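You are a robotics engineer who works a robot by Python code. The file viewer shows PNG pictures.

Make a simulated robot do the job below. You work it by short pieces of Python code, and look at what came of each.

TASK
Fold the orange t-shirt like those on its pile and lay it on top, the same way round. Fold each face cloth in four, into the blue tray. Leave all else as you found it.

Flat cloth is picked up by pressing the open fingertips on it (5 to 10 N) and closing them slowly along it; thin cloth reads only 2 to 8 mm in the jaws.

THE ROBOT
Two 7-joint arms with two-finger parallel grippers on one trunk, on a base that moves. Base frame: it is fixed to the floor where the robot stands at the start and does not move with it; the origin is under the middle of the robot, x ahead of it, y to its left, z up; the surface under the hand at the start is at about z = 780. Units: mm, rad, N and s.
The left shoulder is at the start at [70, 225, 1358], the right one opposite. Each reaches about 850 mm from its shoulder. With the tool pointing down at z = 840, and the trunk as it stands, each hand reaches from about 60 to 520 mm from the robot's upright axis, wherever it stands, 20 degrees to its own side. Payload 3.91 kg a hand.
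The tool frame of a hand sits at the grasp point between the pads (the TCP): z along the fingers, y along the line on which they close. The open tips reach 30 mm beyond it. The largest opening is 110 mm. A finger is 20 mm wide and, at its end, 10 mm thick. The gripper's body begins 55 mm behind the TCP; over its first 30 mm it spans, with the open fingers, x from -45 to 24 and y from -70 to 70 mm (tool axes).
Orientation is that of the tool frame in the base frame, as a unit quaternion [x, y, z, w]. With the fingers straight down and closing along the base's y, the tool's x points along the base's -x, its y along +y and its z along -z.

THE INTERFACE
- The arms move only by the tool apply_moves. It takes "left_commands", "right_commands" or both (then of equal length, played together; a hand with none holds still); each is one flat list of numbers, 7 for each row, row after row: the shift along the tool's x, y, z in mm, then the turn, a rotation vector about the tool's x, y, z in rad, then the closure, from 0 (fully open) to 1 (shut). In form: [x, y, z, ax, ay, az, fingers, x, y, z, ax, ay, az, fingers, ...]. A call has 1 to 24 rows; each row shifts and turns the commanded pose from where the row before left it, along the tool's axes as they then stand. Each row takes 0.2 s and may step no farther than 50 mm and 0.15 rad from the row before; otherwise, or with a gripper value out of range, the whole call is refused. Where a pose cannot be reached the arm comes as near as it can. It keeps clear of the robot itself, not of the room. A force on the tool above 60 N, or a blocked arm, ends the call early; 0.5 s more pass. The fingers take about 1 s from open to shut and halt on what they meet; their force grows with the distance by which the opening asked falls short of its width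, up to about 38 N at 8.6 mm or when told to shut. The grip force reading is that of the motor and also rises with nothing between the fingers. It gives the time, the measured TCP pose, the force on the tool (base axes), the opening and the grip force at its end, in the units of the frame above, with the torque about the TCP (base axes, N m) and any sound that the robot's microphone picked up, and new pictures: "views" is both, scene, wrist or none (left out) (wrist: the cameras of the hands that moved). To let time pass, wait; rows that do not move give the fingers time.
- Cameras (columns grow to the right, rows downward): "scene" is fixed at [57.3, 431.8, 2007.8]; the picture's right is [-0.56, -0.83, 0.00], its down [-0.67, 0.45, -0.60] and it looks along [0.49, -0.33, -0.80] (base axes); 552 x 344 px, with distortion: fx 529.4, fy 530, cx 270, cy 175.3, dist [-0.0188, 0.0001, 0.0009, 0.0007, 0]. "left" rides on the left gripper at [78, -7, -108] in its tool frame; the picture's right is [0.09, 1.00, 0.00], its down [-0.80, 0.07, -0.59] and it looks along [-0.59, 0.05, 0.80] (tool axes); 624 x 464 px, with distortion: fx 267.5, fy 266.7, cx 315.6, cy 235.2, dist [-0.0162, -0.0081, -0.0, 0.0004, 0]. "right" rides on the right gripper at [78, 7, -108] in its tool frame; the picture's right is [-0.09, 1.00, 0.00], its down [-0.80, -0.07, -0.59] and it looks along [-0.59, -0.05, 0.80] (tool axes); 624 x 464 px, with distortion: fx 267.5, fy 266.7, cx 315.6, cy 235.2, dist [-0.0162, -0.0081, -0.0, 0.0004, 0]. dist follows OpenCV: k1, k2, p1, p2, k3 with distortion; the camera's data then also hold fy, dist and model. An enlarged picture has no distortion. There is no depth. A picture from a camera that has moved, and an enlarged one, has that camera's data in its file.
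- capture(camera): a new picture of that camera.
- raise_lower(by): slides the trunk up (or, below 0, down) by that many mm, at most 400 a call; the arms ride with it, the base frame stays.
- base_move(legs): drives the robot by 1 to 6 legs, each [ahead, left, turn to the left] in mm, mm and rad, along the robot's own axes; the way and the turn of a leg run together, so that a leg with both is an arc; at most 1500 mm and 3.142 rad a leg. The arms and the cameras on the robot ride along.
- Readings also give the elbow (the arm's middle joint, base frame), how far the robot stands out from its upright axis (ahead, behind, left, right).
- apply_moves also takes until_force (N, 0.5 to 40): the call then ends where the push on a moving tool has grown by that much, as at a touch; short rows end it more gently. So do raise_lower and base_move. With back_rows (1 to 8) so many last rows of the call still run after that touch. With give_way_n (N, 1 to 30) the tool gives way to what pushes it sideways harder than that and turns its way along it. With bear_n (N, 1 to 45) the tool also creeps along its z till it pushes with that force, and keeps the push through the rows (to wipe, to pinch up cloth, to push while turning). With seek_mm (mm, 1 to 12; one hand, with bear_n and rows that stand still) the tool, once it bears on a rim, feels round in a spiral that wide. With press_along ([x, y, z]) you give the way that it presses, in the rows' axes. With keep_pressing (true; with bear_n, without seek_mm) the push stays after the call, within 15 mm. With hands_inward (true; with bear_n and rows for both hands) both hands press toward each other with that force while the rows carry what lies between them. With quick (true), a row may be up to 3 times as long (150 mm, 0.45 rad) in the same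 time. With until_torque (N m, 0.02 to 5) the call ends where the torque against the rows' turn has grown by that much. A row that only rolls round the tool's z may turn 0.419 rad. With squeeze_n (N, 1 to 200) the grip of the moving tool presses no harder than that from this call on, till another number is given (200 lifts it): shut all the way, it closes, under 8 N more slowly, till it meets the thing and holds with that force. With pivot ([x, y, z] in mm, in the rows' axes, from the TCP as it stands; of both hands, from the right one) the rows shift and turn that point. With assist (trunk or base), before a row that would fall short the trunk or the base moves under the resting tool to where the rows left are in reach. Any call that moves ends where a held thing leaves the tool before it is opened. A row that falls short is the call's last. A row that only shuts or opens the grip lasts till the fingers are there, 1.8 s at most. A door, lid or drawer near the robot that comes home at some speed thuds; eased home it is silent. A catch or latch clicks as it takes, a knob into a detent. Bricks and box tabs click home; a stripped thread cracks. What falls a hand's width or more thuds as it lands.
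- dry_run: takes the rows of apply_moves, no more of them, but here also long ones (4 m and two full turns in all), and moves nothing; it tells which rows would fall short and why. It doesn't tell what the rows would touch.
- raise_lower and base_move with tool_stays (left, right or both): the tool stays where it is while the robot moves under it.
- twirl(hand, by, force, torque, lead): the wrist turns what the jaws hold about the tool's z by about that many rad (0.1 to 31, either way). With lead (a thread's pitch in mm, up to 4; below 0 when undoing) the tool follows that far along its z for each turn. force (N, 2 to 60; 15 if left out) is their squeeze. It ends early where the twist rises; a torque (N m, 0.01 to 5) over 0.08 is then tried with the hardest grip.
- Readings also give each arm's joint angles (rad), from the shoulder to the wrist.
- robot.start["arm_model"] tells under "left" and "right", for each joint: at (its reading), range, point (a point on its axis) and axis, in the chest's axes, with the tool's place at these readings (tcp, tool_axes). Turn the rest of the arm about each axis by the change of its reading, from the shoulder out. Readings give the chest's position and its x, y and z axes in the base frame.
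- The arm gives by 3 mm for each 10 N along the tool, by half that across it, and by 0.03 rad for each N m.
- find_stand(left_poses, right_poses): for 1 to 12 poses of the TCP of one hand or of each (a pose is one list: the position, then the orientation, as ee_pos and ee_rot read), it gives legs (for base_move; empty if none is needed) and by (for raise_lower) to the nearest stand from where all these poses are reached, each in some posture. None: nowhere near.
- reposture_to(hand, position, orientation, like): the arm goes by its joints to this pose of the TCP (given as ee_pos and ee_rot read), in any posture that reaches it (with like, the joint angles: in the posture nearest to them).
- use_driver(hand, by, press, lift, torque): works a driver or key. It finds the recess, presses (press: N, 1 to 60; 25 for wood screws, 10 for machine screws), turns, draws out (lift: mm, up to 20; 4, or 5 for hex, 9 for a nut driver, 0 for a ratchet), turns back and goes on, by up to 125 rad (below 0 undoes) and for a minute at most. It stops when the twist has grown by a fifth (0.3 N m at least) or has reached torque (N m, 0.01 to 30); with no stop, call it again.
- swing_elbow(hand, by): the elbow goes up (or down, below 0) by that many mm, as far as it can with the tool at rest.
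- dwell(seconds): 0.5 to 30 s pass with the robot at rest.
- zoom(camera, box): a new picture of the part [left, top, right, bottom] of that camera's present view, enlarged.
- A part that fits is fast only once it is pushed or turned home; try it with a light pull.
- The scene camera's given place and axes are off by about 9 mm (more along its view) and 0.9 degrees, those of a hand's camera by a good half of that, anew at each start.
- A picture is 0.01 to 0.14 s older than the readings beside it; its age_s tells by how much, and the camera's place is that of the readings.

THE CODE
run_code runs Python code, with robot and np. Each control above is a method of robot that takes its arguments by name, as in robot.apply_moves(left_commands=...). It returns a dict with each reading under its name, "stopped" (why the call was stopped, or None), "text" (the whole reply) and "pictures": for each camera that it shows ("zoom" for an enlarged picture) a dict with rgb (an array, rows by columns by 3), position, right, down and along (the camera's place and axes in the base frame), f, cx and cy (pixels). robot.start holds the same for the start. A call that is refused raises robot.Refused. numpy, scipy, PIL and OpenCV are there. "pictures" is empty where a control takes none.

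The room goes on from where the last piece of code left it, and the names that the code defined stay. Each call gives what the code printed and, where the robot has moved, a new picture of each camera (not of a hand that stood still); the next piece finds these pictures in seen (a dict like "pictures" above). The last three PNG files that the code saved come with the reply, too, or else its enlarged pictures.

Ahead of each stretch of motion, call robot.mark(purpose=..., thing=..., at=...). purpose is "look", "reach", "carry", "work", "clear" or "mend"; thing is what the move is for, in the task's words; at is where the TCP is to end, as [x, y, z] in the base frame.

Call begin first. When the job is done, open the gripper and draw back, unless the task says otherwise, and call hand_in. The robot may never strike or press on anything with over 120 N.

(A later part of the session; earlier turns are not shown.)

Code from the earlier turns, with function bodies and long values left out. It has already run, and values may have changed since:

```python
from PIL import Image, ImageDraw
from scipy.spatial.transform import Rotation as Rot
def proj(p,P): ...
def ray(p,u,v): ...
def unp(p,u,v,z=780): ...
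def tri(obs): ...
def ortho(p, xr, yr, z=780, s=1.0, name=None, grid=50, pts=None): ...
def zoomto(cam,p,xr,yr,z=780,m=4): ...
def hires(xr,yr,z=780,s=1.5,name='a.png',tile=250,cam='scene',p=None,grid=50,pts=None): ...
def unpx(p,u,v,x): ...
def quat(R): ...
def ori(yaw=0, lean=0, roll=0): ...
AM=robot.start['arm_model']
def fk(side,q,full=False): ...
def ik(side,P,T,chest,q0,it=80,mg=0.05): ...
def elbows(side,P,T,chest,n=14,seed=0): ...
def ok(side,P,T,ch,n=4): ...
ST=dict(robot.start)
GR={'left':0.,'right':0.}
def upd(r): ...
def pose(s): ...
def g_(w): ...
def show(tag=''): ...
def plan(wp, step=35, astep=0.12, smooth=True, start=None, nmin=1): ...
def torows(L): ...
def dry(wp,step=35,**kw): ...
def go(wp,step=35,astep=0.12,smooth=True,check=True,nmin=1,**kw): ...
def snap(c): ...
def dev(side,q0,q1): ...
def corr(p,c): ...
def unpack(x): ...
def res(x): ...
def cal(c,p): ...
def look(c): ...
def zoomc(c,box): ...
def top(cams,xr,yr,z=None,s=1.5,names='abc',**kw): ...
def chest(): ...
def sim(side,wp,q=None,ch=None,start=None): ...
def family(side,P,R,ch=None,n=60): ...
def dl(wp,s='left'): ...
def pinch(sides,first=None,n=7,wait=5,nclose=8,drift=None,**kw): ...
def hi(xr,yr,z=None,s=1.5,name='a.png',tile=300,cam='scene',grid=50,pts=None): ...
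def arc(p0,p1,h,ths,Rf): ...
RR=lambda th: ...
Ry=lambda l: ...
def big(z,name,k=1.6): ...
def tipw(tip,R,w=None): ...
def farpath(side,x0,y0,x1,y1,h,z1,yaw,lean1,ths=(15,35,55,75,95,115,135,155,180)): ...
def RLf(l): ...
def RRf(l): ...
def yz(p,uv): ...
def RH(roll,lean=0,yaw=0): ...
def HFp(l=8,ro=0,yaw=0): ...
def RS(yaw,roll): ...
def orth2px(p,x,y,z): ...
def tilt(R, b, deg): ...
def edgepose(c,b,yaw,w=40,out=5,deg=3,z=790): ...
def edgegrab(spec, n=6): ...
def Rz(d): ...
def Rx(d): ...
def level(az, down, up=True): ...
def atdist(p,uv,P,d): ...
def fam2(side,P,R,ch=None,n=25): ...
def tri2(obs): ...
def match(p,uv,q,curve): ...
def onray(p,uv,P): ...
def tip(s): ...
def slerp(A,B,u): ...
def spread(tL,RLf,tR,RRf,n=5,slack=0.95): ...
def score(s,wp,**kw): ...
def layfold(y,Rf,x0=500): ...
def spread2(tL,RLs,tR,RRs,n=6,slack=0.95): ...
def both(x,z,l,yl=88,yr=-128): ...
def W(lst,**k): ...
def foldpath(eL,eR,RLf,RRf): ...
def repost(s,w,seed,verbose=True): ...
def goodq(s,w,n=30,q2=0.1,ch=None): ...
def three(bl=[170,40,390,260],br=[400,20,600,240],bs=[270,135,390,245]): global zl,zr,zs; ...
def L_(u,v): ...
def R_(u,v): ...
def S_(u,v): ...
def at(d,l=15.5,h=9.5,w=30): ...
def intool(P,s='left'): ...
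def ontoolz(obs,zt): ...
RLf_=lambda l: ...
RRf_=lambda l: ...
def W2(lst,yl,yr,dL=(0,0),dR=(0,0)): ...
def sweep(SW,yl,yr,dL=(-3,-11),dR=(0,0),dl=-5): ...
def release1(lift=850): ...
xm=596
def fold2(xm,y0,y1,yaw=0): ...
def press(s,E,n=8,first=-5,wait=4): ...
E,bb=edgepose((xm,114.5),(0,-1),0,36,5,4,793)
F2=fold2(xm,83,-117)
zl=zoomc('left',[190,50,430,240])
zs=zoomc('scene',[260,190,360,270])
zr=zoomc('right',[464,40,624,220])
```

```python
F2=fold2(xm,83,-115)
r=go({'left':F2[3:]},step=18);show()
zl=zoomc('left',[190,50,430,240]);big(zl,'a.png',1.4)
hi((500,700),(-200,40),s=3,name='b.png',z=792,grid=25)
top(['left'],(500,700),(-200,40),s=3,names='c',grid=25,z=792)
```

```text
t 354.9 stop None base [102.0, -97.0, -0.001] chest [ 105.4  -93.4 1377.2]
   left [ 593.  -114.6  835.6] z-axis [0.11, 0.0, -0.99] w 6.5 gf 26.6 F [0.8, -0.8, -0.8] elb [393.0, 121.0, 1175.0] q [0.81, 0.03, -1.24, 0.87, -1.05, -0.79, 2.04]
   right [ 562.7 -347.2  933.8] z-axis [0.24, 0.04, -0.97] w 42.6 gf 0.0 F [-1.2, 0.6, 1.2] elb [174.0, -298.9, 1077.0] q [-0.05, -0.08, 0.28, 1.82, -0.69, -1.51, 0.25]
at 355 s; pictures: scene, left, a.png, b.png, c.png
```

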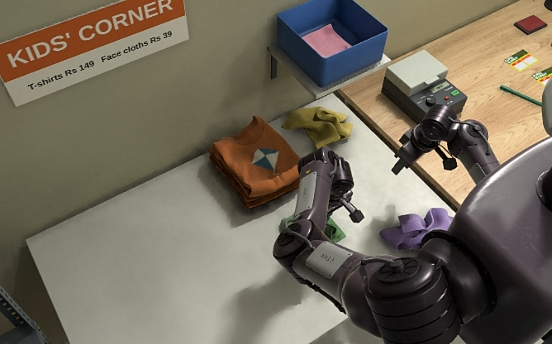

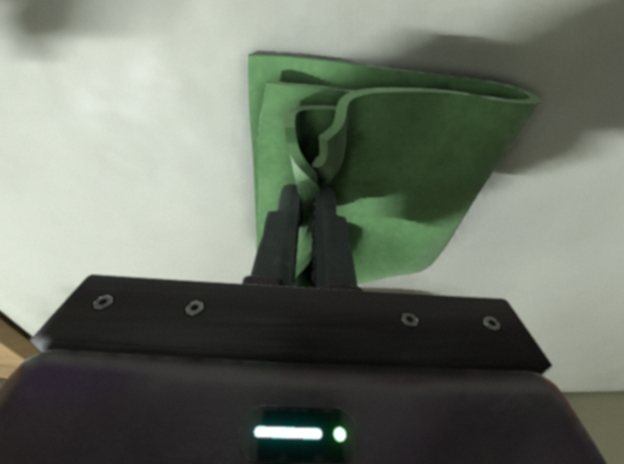

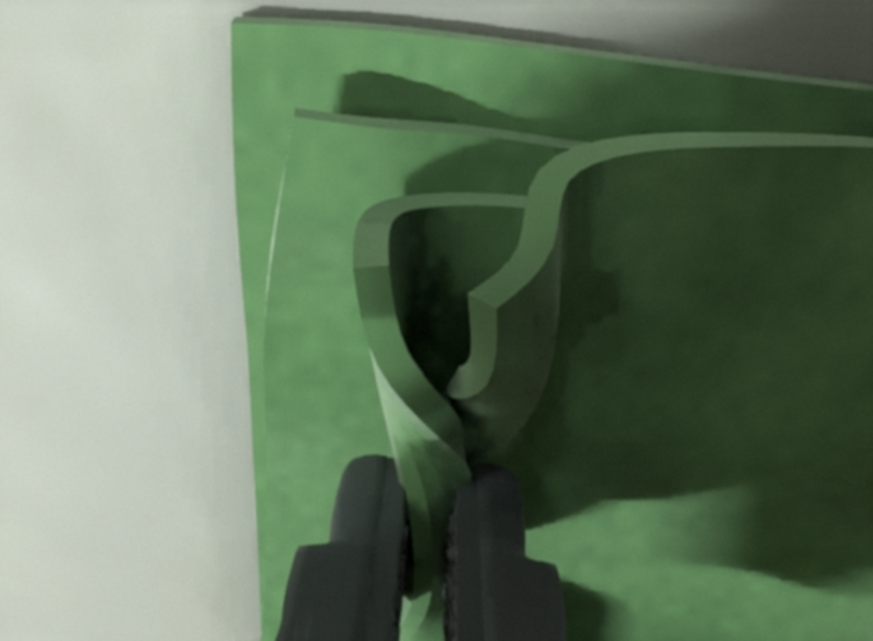

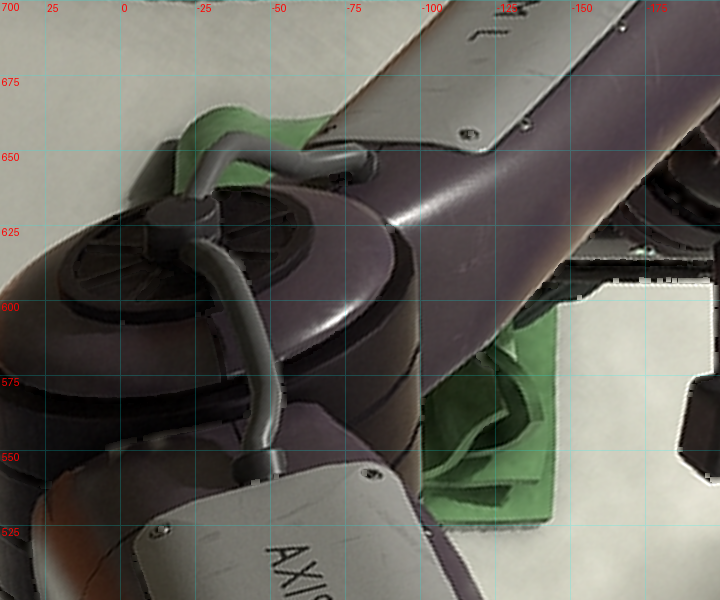

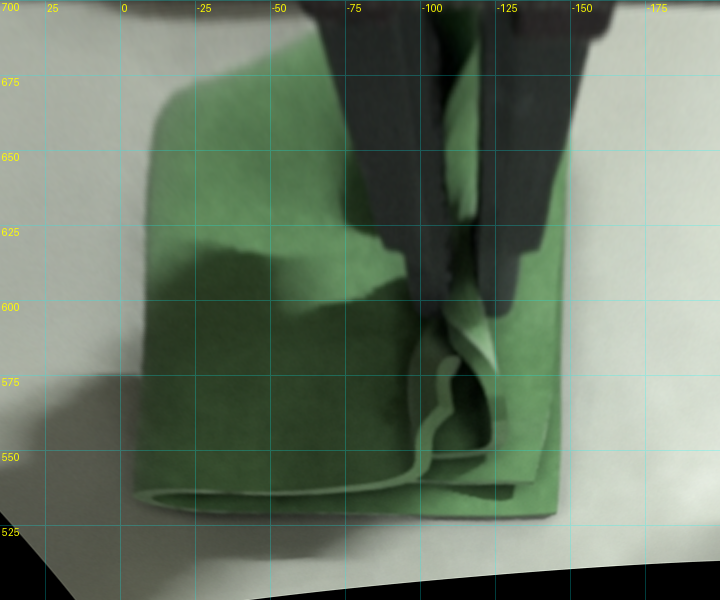

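```python
strk=[tipw([xm,-119,806],ori(0,6),10),tipw([xm,-122,808],ori(0,6),30),tipw([xm,-150,808],ori(0,8),30),tipw([xm,-180,808],ori(0,10),30),tipw([xm-8,-180,845],ori(0,13),32)]
robot.mark(purpose='clear',thing='green face cloth',at=[float(x) for x in strk[-1][0]])
r=go({'left':strk},step=12);show()
top(['left','right'],(500,700),(-200,40),s=3,names='ca',grid=25,z=795)
```

```text
t 357.2 stop None base [102.0, -97.0, -0.001] chest [ 105.2  -93.7 1377.1]
   left [ 581.6 -179.5  875. ] z-axis [0.22, -0.0, -0.98] w 30.4 gf 0.1 F [1.2, -1.2, -0.5] elb [394.0, 95.0, 1180.0] q [0.83, -0.06, -1.28, 0.96, -1.05, -0.92, 2.18]
   right [ 562.6 -347.4  933.7] z-axis [0.24, 0.04, -0.97] w 42.6 gf 0.2 F [-0.8, 0.3, 1.2] elb [174.0, -298.9, 1077.0] q [-0.05, -0.08, 0.28, 1.82, -0.69, -1.51, 0.25]
at 357 s; pictures: scene, left, c.png, a.png
```

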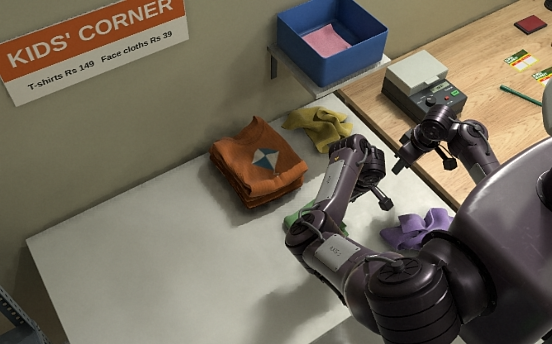

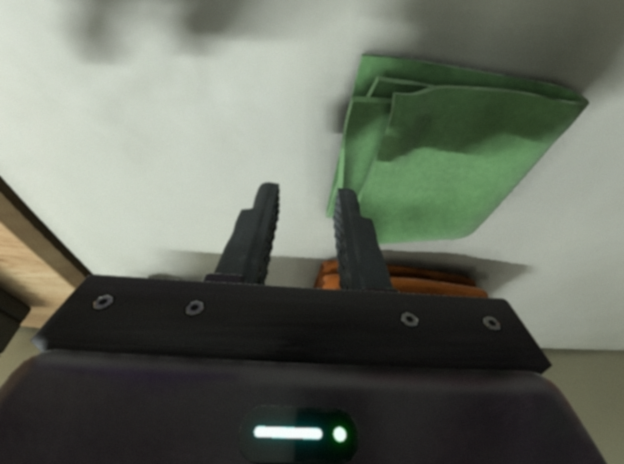

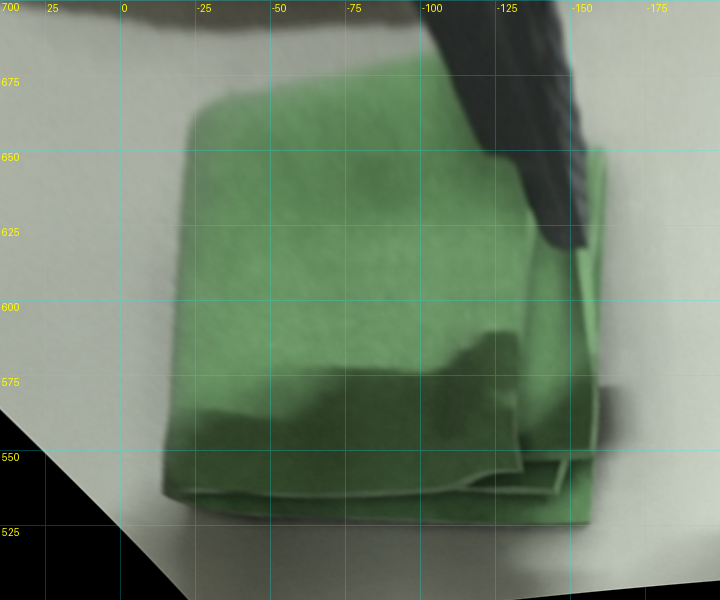

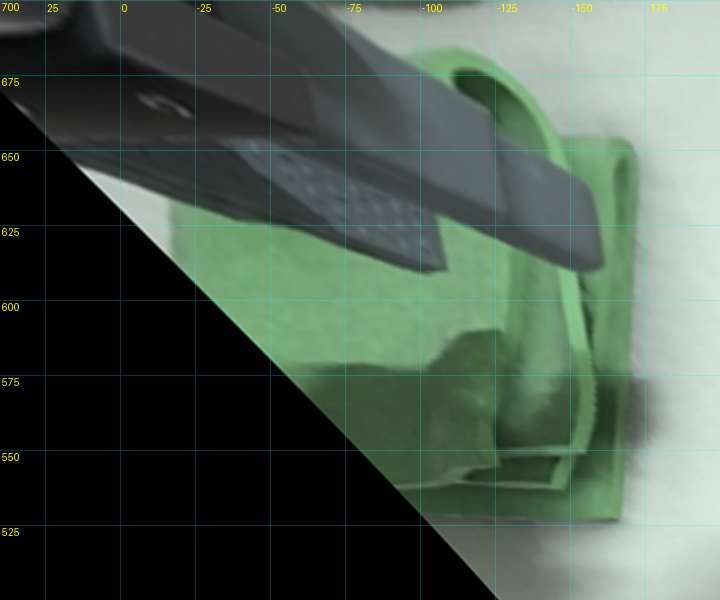

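```python
zl=zoomc('left',[310,40,610,260]);big(zl,'a.png',1.6)
Image.fromarray(look('right')['rgb']).save('b.png')
zr=zoomc('right',[424,40,624,220]);big(zr,'c.png',1.6)
```

```text
at 357 s; pictures: a.png, b.png, c.png
```

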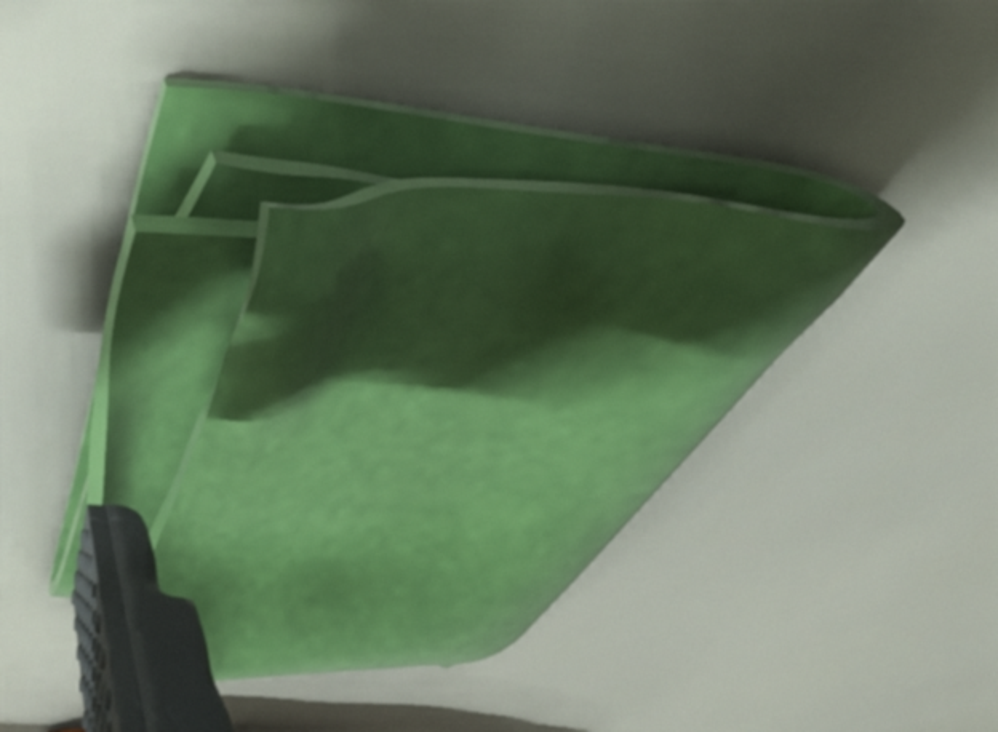

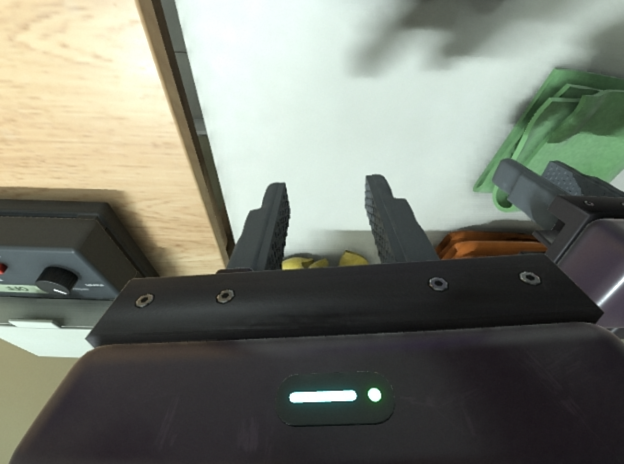

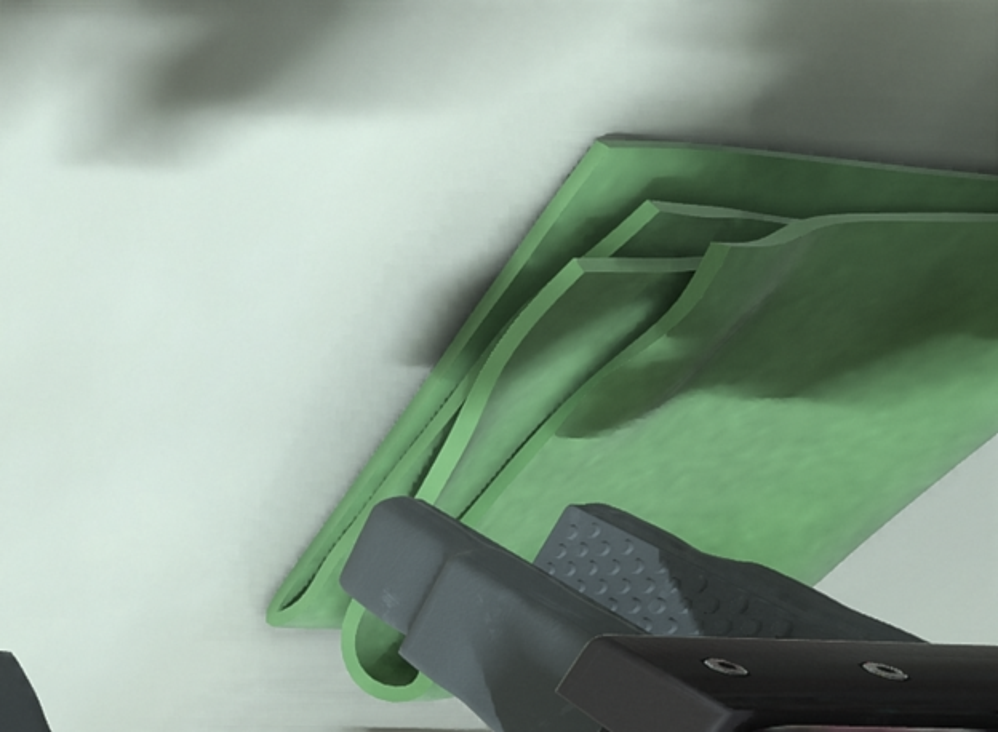

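```python
for a,b_ in (((167,80),(600,142)),((213,155),(652,202)),((133,218),(578,260)),((263,205),(715,244)),((55,590),(270,615))):
    print(tri2([(zl,a[0]/1.6,a[1]/1.6),(zr,b_[0]/1.6,b_[1]/1.6)]))
print(unp(zl,903/1.6,221/1.6,795),unp(zl,510/1.6,645/1.6,803))
```

```text
(array([ 530. , -153.6,  780.8]), [3.8, 3.6])
(array([ 537.2, -144.7,  793.5]), [2.6, 2.5])
(array([ 546.7, -158. ,  800.2]), [2.7, 2.5])
(array([ 540.3, -136.7,  805.7]), [3.0, 2.8])
(array([ 661.6, -158.4,  781.4]), [0.8, 0.7])
[535.3 -14.2 795. ] [649.1 -30.6 803. ]
at 357 s; pictures: none, as the robot has not moved
```

```python
Rn=ori(-4,12,-6)
wp={'left':[tipw([570,-70,885],ori(6,16),40),tipw([550,70,915],ori(10,21),45),tipw([540,165,925],ori(10,25),45)],
    'right':[tipw([575,-300,895],ori(4,14),44),tipw([588,-170,870],ori(0,13,-3),44),tipw([596,-37,835],Rn,44)]}
print(score('right',wp['right']+[tipw([596,-37,800],Rn,44)]),score('left',wp['left']))
robot.mark(purpose='reach',thing='green face cloth',at=[float(x) for x in tipw([596,-37,801],Rn)[0]])
r=go(wp,step=38);show()
top(['right'],(500,700),(-200,40),s=3,names='a',grid=25,z=797)
hi((500,700),(-200,40),s=3,name='b.png',z=797,grid=25)
```

```text
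err 0 marg 0.24(j2) q2min -0.16 elbY -354..-258 end [0.45, -0.16, -0.88, 0.92, -0.06, -1.28, 0.98] err 0 marg 0.14(j5) q2min -0.06 elbY 91..392 end [0.56, 1.13, -1.09, 2.02, -0.88, -0.85, 2.19]
 t 360.6 stop None base [102.0, -97.0, -0.001] chest [ 105.1  -89.9 1377.9]
   left [525.7 163.3 950.9] z-axis [0.42, 0.07, -0.9] w 45.5 gf 0.0 F [-0.1, -2.3, -2.7] elb [253.0, 395.0, 1257.0] q [0.53, 1.12, -1.07, 2.04, -0.87, -0.88, 2.19]
   right [591.3 -32.5 864.2] z-axis [0.2, -0.12, -0.97] w 42.6 gf 0.0 F [-1.1, -1.0, 0.0] elb [303.0, -267.0, 1113.0] q [0.42, -0.12, -0.86, 1.08, -0.04, -1.4, 0.94]
at 361 s; pictures: scene, right, left, a.png, b.png
```

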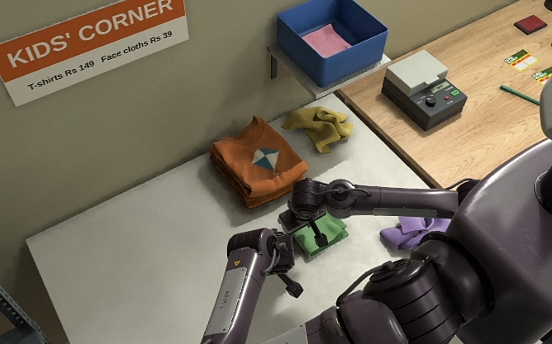

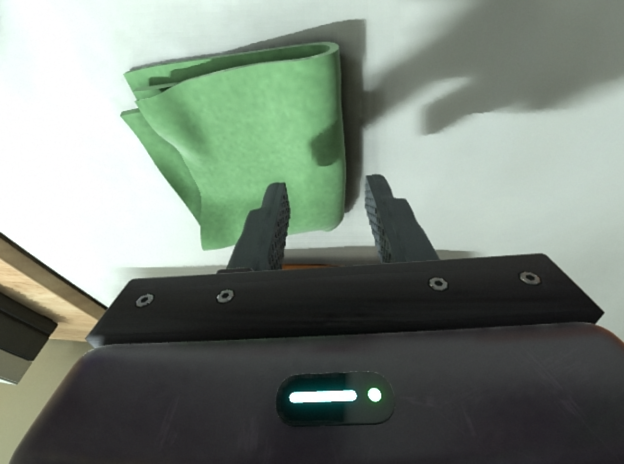

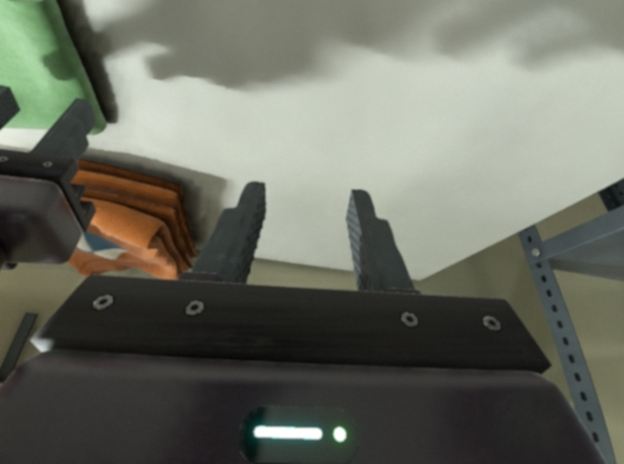

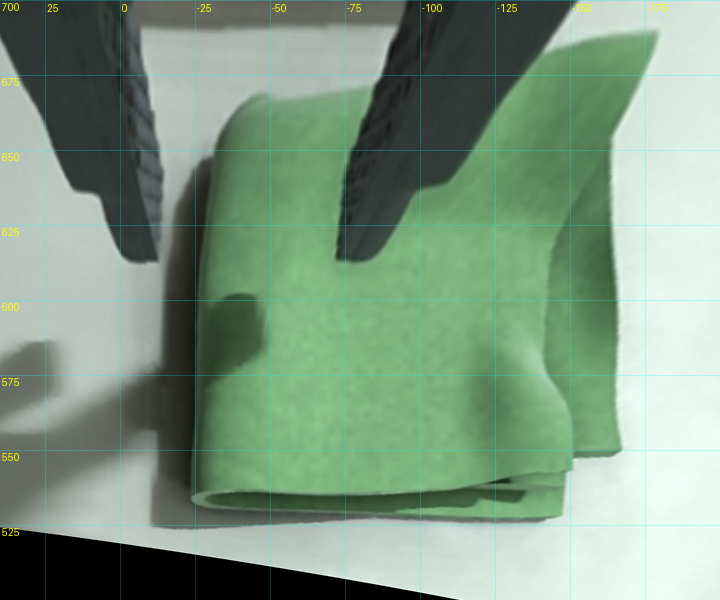

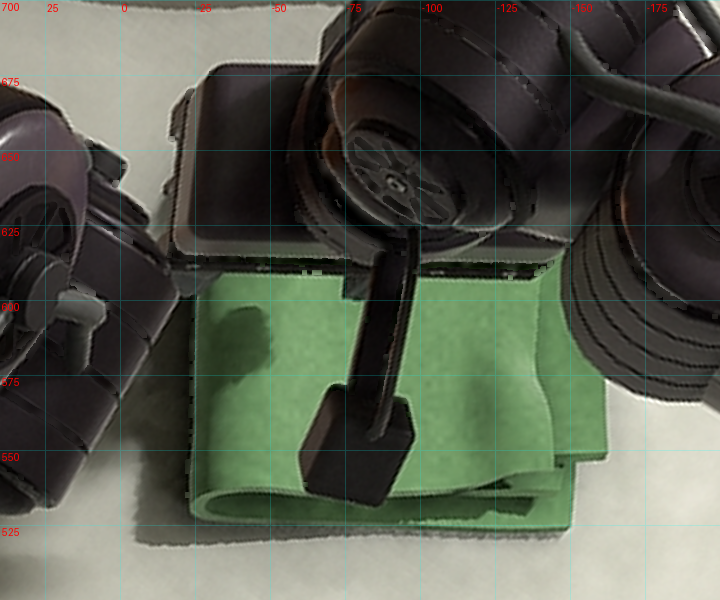

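```python
go({'right':[tipw([596,-42,801],Rn,44)]},step=15)
r=pinch(['right'],first={'right':[0,0,-4]},drift={'right':[0,-15,0]},wait=4,nclose=6,n=6);show()
```

```text
t 364.3 stop None base [102.0, -96.9, -0.001] chest [ 104.4  -89.7 1377.5]
   left [525.6 163.5 951. ] z-axis [0.42, 0.07, -0.9] w 45.5 gf 0.0 F [0.2, -2.0, -2.6] elb [253.0, 395.0, 1257.0] q [0.53, 1.12, -1.07, 2.04, -0.87, -0.87, 2.19]
   right [591.7 -51.9 823.5] z-axis [0.21, -0.11, -0.97] w 8.8 gf 33.9 F [-1.9, 3.5, 5.6] elb [303.0, -276.0, 1111.0] q [0.42, -0.09, -0.87, 0.99, -0.09, -1.27, 1.0]
at 364 s; pictures: scene, right
```

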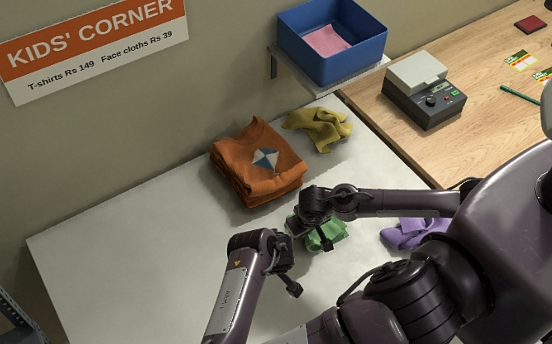

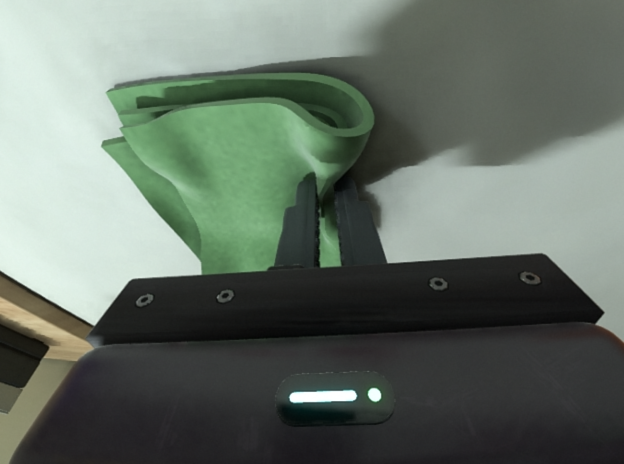

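```python
for n in ('UP','IN','IN2'):
    v=globals().get(n)
    if v is not None:
        v=v['right'] if isinstance(v,dict) else v
        print(n,[(np.round(w[0]+30*w[1][:,2]).tolist(),np.round(w[1][:,2],2).tolist(),np.round(w[1][:,0],2).tolist()) for w in v])
robot.mark(purpose='carry',thing='green face cloth',at=[886,-302,1158])
r=go({'right':[tipw([598,-66,830],ori(-3,12,-4)),tipw([598,-100,890],ori(0,14)),tipw([598,-130,950],ori(0,16))]},step=22)
r=upd(robot.raise_lower(by=62));show()
zs=zoomc('scene',[280,150,380,240]);big(zs,'b.png',1.6)
```

```text
UP [([600.0, -220.0, 1170.0], [0.34, 0.0, -0.94], [-0.94, -0.05, -0.34]), ([640.0, -345.0, 1325.0], [0.41, 0.0, -0.91], [-0.91, 0.0, -0.41])]
IN [([860.0, -385.0, 1322.0], [0.33, 0.0, -0.95], [-0.95, 0.0, -0.33]), ([892.0, -400.0, 1280.0], [0.26, 0.0, -0.97], [-0.97, 0.0, -0.26]), ([892.0, -402.0, 1208.0], [0.21, 0.0, -0.98], [-0.98, 0.0, -0.21])]
IN2 [([892.0, -385.0, 1180.0], [0.21, 0.0, -0.98], [-0.98, 0.0, -0.21]), ([892.0, -345.0, 1146.0], [0.21, 0.0, -0.98], [-0.98, 0.0, -0.21]), ([892.0, -302.0, 1112.0], [0.21, 0.0, -0.98], [-0.98, 0.0, -0.21])]
 t 367.9 stop None base [102.0, -97.0, -0.001] chest [ 105.2  -90.6 1439.2]
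   left [ 525.8  163.3 1012.6] z-axis [0.42, 0.07, -0.9] w 45.5 gf 0.0 F [-0.8, -1.0, -2.6] elb [253.0, 395.0, 1319.0] q [0.53, 1.12, -1.07, 2.04, -0.87, -0.87, 2.19]
   right [ 589.8 -131.4 1037. ] z-axis [0.27, -0.01, -0.96] w 8.3 gf 31.1 F [0.0, 0.9, -1.1] elb [242.0, -322.0, 1147.0] q [0.18, 0.04, -0.5, 1.71, -0.32, -1.61, 0.82]
at 368 s; pictures: scene, right, left, b.png
```

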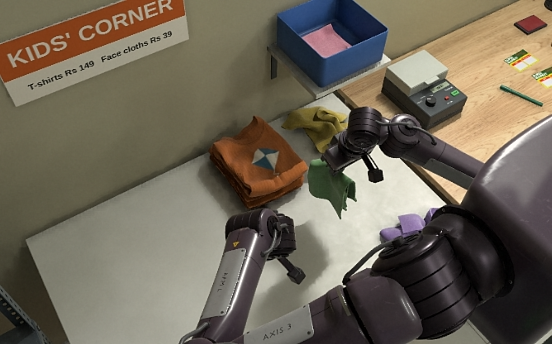

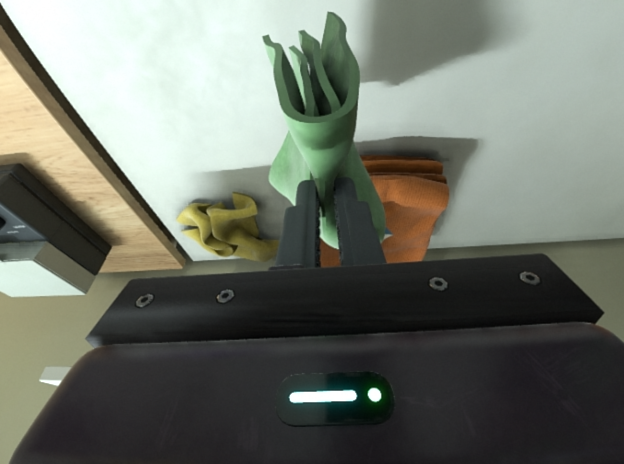

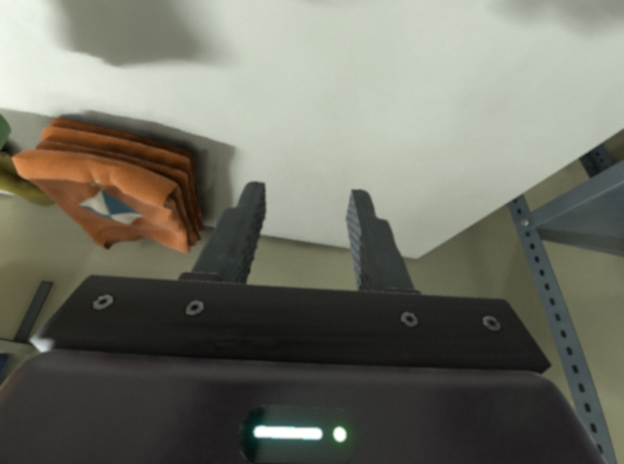

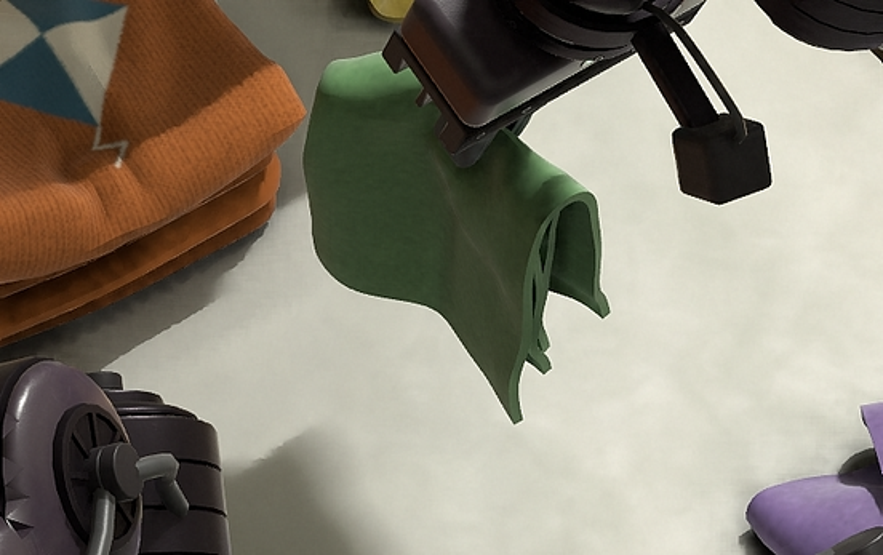

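```python
pr=look('right');t=tip('right')
for a,b_ in (((517,421),(331,13)),((606,316),(265,37)),((547,370),(302,32)),((545,348),(292,48))):
    P,e=tri2([S_(*a),(pr,*b_)]);print(np.round(P-t),e)
UPw=[tipw([600,-220,1170],ori(0,20)),tipw([640,-345,1330],ori(0,24))]
print(dry({'right':UPw}))
r=go({'right':UPw},step=40);show()
```

```text
[ -62.   11. -118.] [4.3, 4.7]
[-61. -31. -79.] [2.5, 3.0]
[ -55.  -10. -108.] [3.2, 3.5]
[ -44.  -19. -113.] [2.6, 2.7]
right hand would fall short: row 5, 6, 7, 8, 9, 10, 11, 12 (row 5: the arm would meet the robot's body; short by 28.0 mm and 0.017 rad; another posture of the arm reaches the last pose; with assist the robot looks for a place from which the rows are in reach)
Traceback (most recent call last):
  File "code176", line 6, in <module>
    r=go({'right':UPw},step=40);show()
  File "code9", line 49, in go
    if 'every row is in reach' not in t: raise RuntimeError('dry run: '+t)
                                         ^^^^^^^^^^^^^^^^^^^^^^^^^^^^^^^^^
RuntimeError: dry run: right hand would fall short: row 4, 5, 6, 7, 8, 9, 10 (row 4: the arm would meet the robot's body; short by 19.0 mm and 0.0 rad; another posture of the arm reaches the last pose; with assist the robot looks for a place from which the rows are in reach)
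at 369 s; pictures: scene
```

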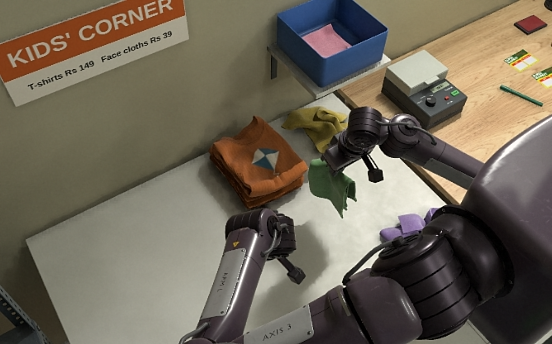

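```python
INs=[tipw([720,-385,1330],ori(0,19)),tipw([752,-395,1290],ori(0,15)),tipw([752,-385,1235],ori(0,12,-12)),tipw([752,-305,1135],ori(0,12))]
for l1,l2,y1 in ((35,35,0),(40,40,0),(30,30,-30),(35,30,-45),(30,28,30),(45,35,0)):
    U=[tipw([615,-190,1100],ori(y1*.7,l1)),tipw([630,-270,1220],ori(y1,l1)),tipw([640,-345,1330],ori(y1*.4,l2))]
    print(l1,l2,y1,score('right',U),'|',dry({'right':U})[:60],'|',dry({'right':U+INs})[:90])
```

```text
35 35 0 err 12 marg 0.00(j6) q2min -0.17 elbY -399..-268 end [0.49, -0.01, 0.08, 2.17, 0.0, -2.01, -0.08] | right hand would fall short: row 7, 8, 9, 10, 11 (row 7: the | right hand would fall short: row 7, 8, 9, 10, 11, 12, 13, 14, 15 (row 7: the arm would mee
40 40 0 err 0 marg 0.00(j6) q2min -0.20 elbY -445..-263 end [0.5, -0.14, 0.18, 2.22, -0.23, -2.01, 0.0] | right hand would fall short: row 9, 10, 11, 12 (row 9: the a | right hand would fall short: row 9, 10, 11, 12, 13, 14, 15 (row 9: the arm would meet the 
30 30 -30 err 30 marg 0.00(j6) q2min 0.04 elbY -391..-320 end [0.49, 0.18, -0.08, 2.13, 0.15, -2.01, 0.13] | right hand would fall short: row 8, 9, 10, 11, 12 (row 8: jo | right hand would fall short: row 8, 9, 10, 11, 13, 14, 15 (row 8: joint 6 at its end (1 is
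35 30 -45 err 32 marg 0.00(j6) q2min 0.04 elbY -415..-320 end [0.48, 0.09, -0.0, 2.12, -0.15, -2.01, 0.41] | right hand would fall short: row 9, 10, 13, 14 (row 9: joint | right hand would fall short: row 9, 10, 11, 12, 13, 15, 16, 17 (row 9: joint 6 at its end 
30 28 30 err 38 marg 0.00(j2) q2min -0.40 elbY -323..-203 end [0.51, -0.16, 0.21, 2.1, -0.14, -2.01, -0.28] | right hand would fall short: row 9, 10, 11, 12 (row 9: the a | right hand would fall short: row 9, 10, 11, 12, 13, 14, 15, 22 (row 9: the arm would meet 
45 35 0 err 12 marg 0.00(j6) q2min -0.20 elbY -491..-261 end [0.49, -0.01, 0.08, 2.17, 0.0, -2.01, -0.08] | right hand would fall short: row 10, 11, 12, 13 (row 10: the | right hand would fall short: row 10, 11, 12, 13, 14, 15, 16 (row 10: the arm would meet th
at 369 s; pictures: scene
```

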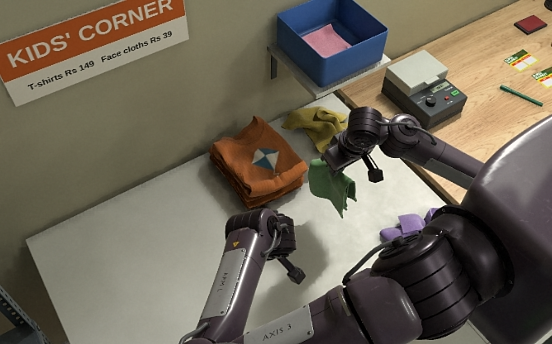

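```python
qc=np.array(ST['right_joint angles'])
for tp,l in (([640,-345,1330],24),([700,-380,1330],20),([620,-280,1200],22)):
    w=tipw(tp,ori(0,l))
    for seed in ([2.1,0.55,-2.0,1.6,-1.3,0.3,2.4],[1.6,0.9,-1.5,1.8,-1.3,-0.5,2.2]):
        qp,e,a,el=ik('right',w[0],w[1],chest(),seed);print(tp,np.round(qp,2),round(e,1),np.round(el),np.round(dev('right',qc,qp)))
        print('   ',[ (np.round(p+chest()+30*T[:,2]).astype(int).tolist(),int(np.degrees(np.arccos(-T[2,2])))) for p,T in [fk('right',qc+(qp-qc)*u) for u in np.linspace(0,1,7)[1:-1]]])
```

```text
[640, -345, 1330] [ 2.3  0.9 -2.   1.9 -1.4  0.1  2.5] 0.0 [ 320. -547. 1565.] [227.   0.]
    [([690, -61, 1141], 43), ([707, -14, 1225], 56), ([705, -28, 1254], 55), ([706, -109, 1266], 45), ([692, -231, 1293], 34)]
[640, -345, 1330] [ 2.3  0.9 -1.9  1.9 -1.4  0.1  2.5] 0.1 [ 323. -549. 1558.] [222.   0.]
    [([690, -65, 1138], 42), ([710, -21, 1222], 55), ([708, -35, 1253], 55), ([708, -114, 1266], 45), ([692, -232, 1293], 34)]
[700, -380, 1330] [ 2.3  0.8 -2.1  1.5 -1.4  0.2  2.3] 0.0 [ 350. -520. 1574.] [213.   0.]
    [([687, -53, 1116], 40), ([715, -8, 1179], 51), ([730, -30, 1200], 49), ([748, -123, 1219], 39), ([745, -256, 1265], 29)]
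[700, -380, 1330] [ 2.2  0.8 -1.9  1.5 -1.4  0.2  2.2] 0.2 [ 355. -524. 1560.] [203.   0.]
    [([688, -62, 1110], 39), ([720, -23, 1173], 50), ([737, -46, 1199], 48), ([752, -135, 1221], 39), ([746, -261, 1267], 29)]
[620, -280, 1200] [ 2.   0.8 -2.   2.  -1.2 -0.1  2.7] 0.0 [ 371. -522. 1534.] [229.   0.]
    [([671, -53, 1129], 41), ([675, 6, 1201], 54), ([657, 12, 1212], 54), ([649, -47, 1195], 45), ([645, -156, 1186], 33)]
[620, -280, 1200] [ 1.8  0.9 -1.7  2.  -1.4 -0.2  2.7] 0.1 [ 379. -533. 1475.] [188.   0.]
    [([670, -80, 1109], 38), ([686, -39, 1175], 50), ([677, -36, 1197], 51), ([665, -82, 1192], 44), ([650, -171, 1189], 33)]
at 369 s; pictures: none, as the robot has not moved
```

```python
def selfmotion(s,w,q,ch=None,n=60,sg=1):
    ch=chest() if ch is None else ch;lo,hi_=np.array(AM[s]['range']).T;out=[];prev=None
    for i in range(n):
        p,R,pts,axs=fk(s,q,True);J=np.vstack([np.cross(axs,p-pts).T/300,axs.T]);nv=np.linalg.svd(J)[2][-1]
        if prev is None:
            if sg*(fk(s,q+nv*.02,True)[2][3][2]-pts[3][2])<0: nv=-nv
        elif nv@prev<0: nv=-nv
        prev=nv;q=q+nv*.08
        for _ in range(3):
            p,R,pts,axs=fk(s,q,True);e=np.r_[(w[0]-ch-p)/300,Rot.from_matrix(w[1]@R.T).as_rotvec()]
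            q=q+np.linalg.pinv(np.vstack([np.cross(axs,p-pts).T/300,axs.T]))@e
        out.append((q.copy(),pts[3]+ch))
    return out
for tp,l in (([598,-130,1012],16),([630,-190,1060],26),([630,-190,1060],34),([650,-220,1100],34)):
    w=tipw(tp,ori(0,l));q=sim('right',[w])[-1][1];o=selfmotion('right',w,q)
    Q=np.array([a[0] for a in o]);i=np.abs(Q[:,4]).argmax()
    print(tp,l,'q0',np.round(q,2),'max q5',np.round(Q[i],2),np.round(o[i][1]),[ (int(a[1][2]),round(a[0][2],1),round(a[0][6],1)) for a in o[::8]])
```

```text
[598, -130, 1012] 16 q0 [ 0.2  0.  -0.5  1.7 -0.3 -1.6  0.8] max q5 [ 1.  -0.9  1.8  1.1 -2.5 -3.   1.3] [ 342.  -93. 1335.] [(1147, np.float64(-0.5), np.float64(0.9)), (1151, np.float64(-0.4), np.float64(1.3)), (1159, np.float64(-0.3), np.float64(1.6)), (1171, np.float64(-0.2), np.float64(2.0)), (1195, np.float64(0.2), np.float64(1.9)), (1237, np.float64(0.6), np.float64(1.7)), (1282, np.float64(1.1), np.float64(1.6)), (1321, np.float64(1.6), np.float64(1.4))]
[630, -190, 1060] 26 q0 [ 0.1  0.1 -0.4  1.9 -0.4 -1.5  0.8] max q5 [ 0.4  0.1 -0.3  1.6 -1.8 -1.5  2. ] [ 310. -339. 1173.] [(1147, np.float64(-0.4), np.float64(0.8)), (1150, np.float64(-0.3), np.float64(1.2)), (1157, np.float64(-0.2), np.float64(1.6)), (1172, np.float64(-0.3), np.float64(2.1)), (1214, np.float64(-0.7), np.float64(2.3)), (1278, np.float64(-1.1), np.float64(2.4)), (1351, np.float64(-1.5), np.float64(2.6)), (1429, np.float64(-1.9), np.float64(2.8))]
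[630, -190, 1060] 34 q0 [ 0.2  0.3 -0.6  1.9 -0.3 -1.4  0.9] max q5 [ 0.7  0.6 -1.   1.8 -1.2 -1.1  2.2] [ 351. -469. 1251.] [(1161, np.float64(-0.5), np.float64(1.0)), (1173, np.float64(-0.5), np.float64(1.4)), (1201, np.float64(-0.7), np.float64(1.9)), (1258, np.float64(-1.0), np.float64(2.3)), (1329, np.float64(-1.5), np.float64(2.5)), (1406, np.float64(-1.9), np.float64(2.7)), (1486, np.float64(-2.3), np.float64(3.0)), (1554, np.float64(-2.6), np.float64(3.2))]
[650, -220, 1100] 34 q0 [ 0.1  0.2 -0.3  2.  -0.4 -1.5  0.8] max q5 [ 0.5  0.4 -0.5  1.8 -1.5 -1.3  2. ] [ 322. -424. 1201.] [(1150, np.float64(-0.3), np.float64(0.8)), (1155, np.float64(-0.3), np.float64(1.2)), (1167, np.float64(-0.3), np.float64(1.7)), (1207, np.float64(-0.5), np.float64(2.1)), (1274, np.float64(-0.9), np.float64(2.3)), (1347, np.float64(-1.4), np.float64(2.5)), (1422, np.float64(-1.8), np.float64(2.7)), (1501, np.float64(-2.2), np.float64(2.9))]
at 369 s; pictures: none, as the robot has not moved
```

```python
r=go({'right':[tipw([628,-180,1050],ori(0,33))]},step=35)
r=upd(robot.swing_elbow(hand='right',by=190));show()
UPw=[tipw([630,-260,1190],ori(0,28)),tipw([650,-355,1330],ori(0,24))]
print(score('right',UPw+INs));print(dry({'right':UPw+INs})[:200])
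```

```text
t 372.4 stop None base [102.0, -97.0, -0.001] chest [ 105.9  -90.9 1439.2]
   left [ 525.8  163.4 1012.9] z-axis [0.42, 0.07, -0.91] w 45.5 gf 0.0 F [-0.4, -3.9, -1.5] elb [253.0, 396.0, 1319.0] q [0.53, 1.13, -1.07, 2.04, -0.88, -0.87, 2.19]
   right [ 611.6 -179.8 1076.6] z-axis [0.54, 0.0, -0.84] w 8.3 gf 31.9 F [-1.1, 0.3, 1.8] elb [410.0, -473.0, 1347.0] q [1.2, 0.61, -1.57, 1.83, -1.13, -0.87, 2.59]
err 0 marg 0.00(j5) q2min 0.49 elbY -552..-442 end [1.73, 0.49, -1.94, 1.15, -1.19, 0.12, 2.26]
every row is in reach
at 373 s; pictures: scene, right
```

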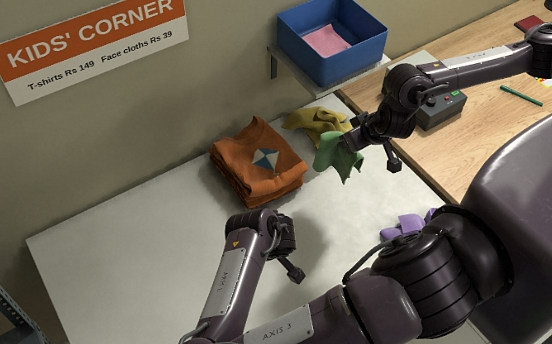

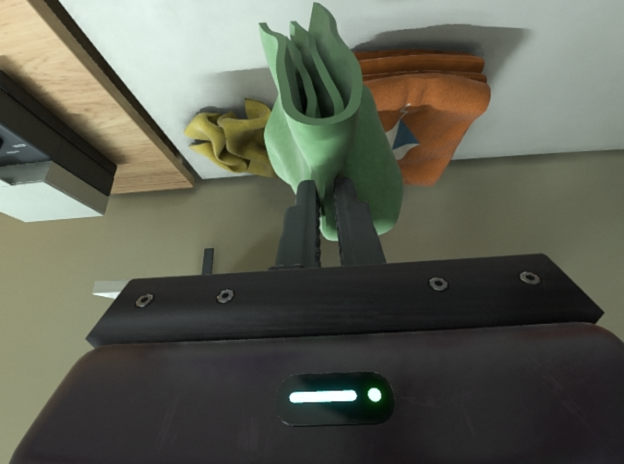

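```python
r=go({'right':UPw},step=40)
r=upd(robot.base_move(legs=[[137,0,0]]));show()
INw=[tipw([862,-378,1328],ori(0,19,-3)),tipw([892,-380,1290],ori(0,14,-9)),tipw([892,-378,1236],ori(0,11,-14))]
print(score('right',INw))
r=go({'right':INw},step=25);show()
zr=zoomc('right',[190,0,450,200]);big(zr,'a.png',1.5)
zs=zoomc('scene',[270,0,400,90]);big(zs,'b.png',1.6)
```

```text
t 377.2 stop None base [234.0, -90.0, -0.006] chest [ 240.1  -92.6 1439.7]
   left [ 660.8  160.6 1013.1] z-axis [0.42, 0.07, -0.91] w 45.5 gf 0.1 F [-0.4, -4.4, -0.1] elb [387.0, 395.0, 1319.0] q [0.53, 1.13, -1.07, 2.04, -0.87, -0.87, 2.19]
   right [ 771.5 -357.6 1356.6] z-axis [0.4, -0.0, -0.92] w 8.3 gf 31.2 F [-1.2, -0.7, 0.7] elb [449.0, -551.0, 1561.0] q [2.3, 0.94, -1.96, 1.85, -1.39, 0.13, 2.45]
err 0 marg 0.08(j5) q2min 0.39 elbY -550..-418 end [1.98, 0.39, -2.17, 1.06, -1.37, 0.23, 2.16]
 t 379.4 stop None base [233.9, -90.0, -0.006] chest [ 240.3  -91.3 1439.3]
   left [ 660.1  161.5 1013. ] z-axis [0.42, 0.07, -0.91] w 45.5 gf 0.2 F [0.3, -2.9, -1.8] elb [387.0, 395.0, 1320.0] q [0.53, 1.13, -1.07, 2.04, -0.87, -0.87, 2.19]
   right [ 886.2 -369.9 1264.9] z-axis [0.2, -0.24, -0.95] w 8.1 gf 30.1 F [-0.4, 1.1, -0.2] elb [561.0, -414.0, 1560.0] q [2.05, 0.37, -2.28, 1.12, -1.28, 0.31, 2.22]
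at 380 s; pictures: scene, right, left, a.png, b.png
```

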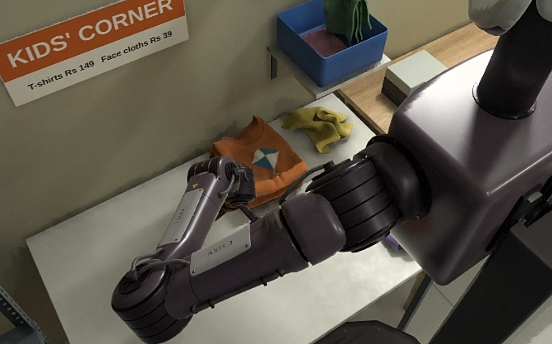

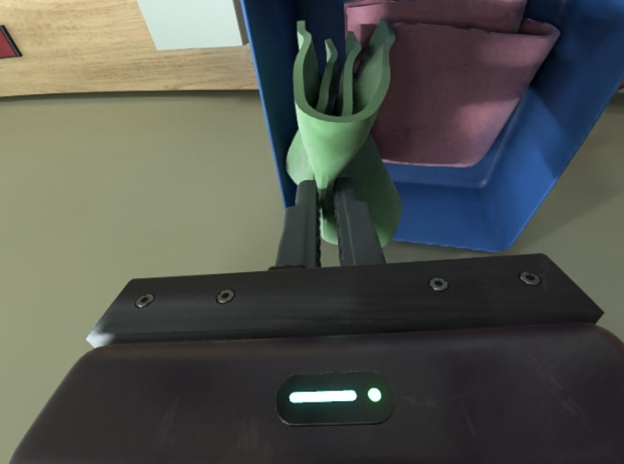

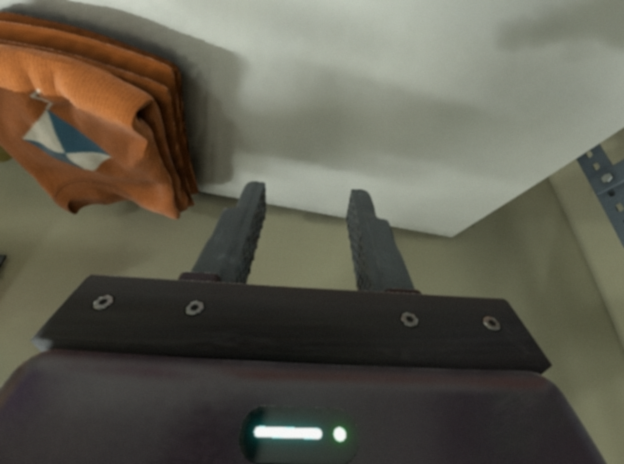

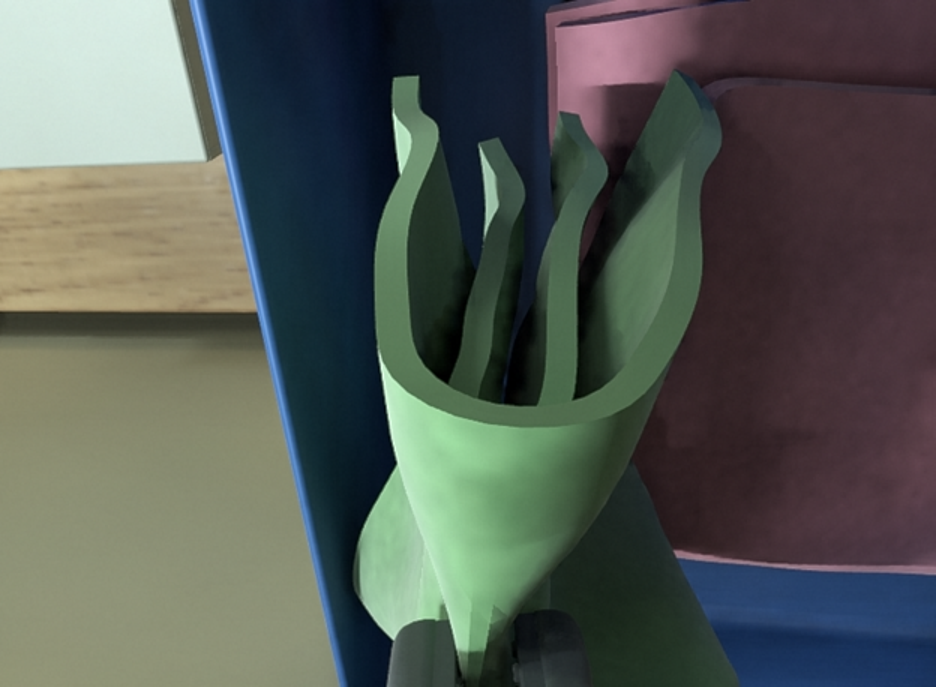

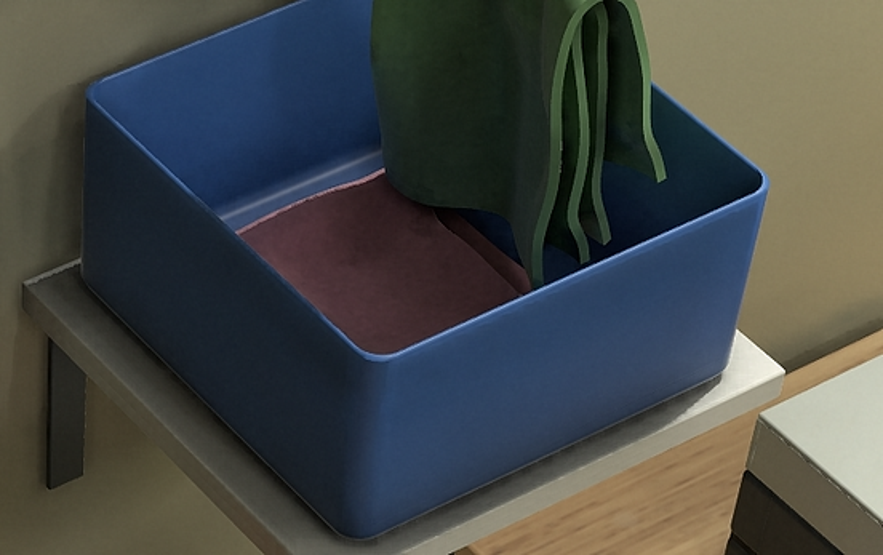

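```python
print(tri2([(zr,680/1.5,72/1.5),S_(537,290)]),tri2([(zr,405/1.5,77/1.5),S_(660,181)]))
LAYT=[tipw([893,-378,1210],ori(0,11,-14)),tipw([893,-358,1192],ori(0,11,-12)),tipw([893,-333,1168],ori(0,12,-7)),tipw([893,-312,1145],ori(0,12,-2)),tipw([893,-302,1128],ori(0,12,0))]
print(score('right',LAYT))
r=go({'right':LAYT},step=14);show()
zr=zoomc('right',[60,0,460,260]);big(zr,'a.png',1.5)
zs=zoomc('scene',[270,0,400,90]);big(zs,'b.png',1.6)
```

```text
(array([ 830.6, -357.3, 1115.8]), [2.9, 1.2]) (array([ 820.5, -405.2, 1157.9]), [4.8, 1.8])
err 0 marg 0.18(j5) q2min 0.36 elbY -423..-410 end [1.82, 0.41, -2.18, 1.15, -1.04, 0.27, 2.37]
 t 383.0 stop None base [233.9, -90.0, -0.006] chest [ 239.3  -91.8 1439.9]
   left [ 659.9  161.  1013.5] z-axis [0.42, 0.07, -0.9] w 45.5 gf 0.1 F [0.0, -3.4, -2.1] elb [387.0, 395.0, 1320.0] q [0.53, 1.13, -1.07, 2.04, -0.87, -0.87, 2.19]
   right [ 885.4 -302.1 1157.7] z-axis [0.21, 0.0, -0.98] w 7.8 gf 30.1 F [0.3, -0.3, 1.0] elb [576.0, -426.0, 1500.0] q [1.82, 0.42, -2.16, 1.16, -1.04, 0.26, 2.37]
at 383 s; pictures: scene, right, a.png, b.png
```

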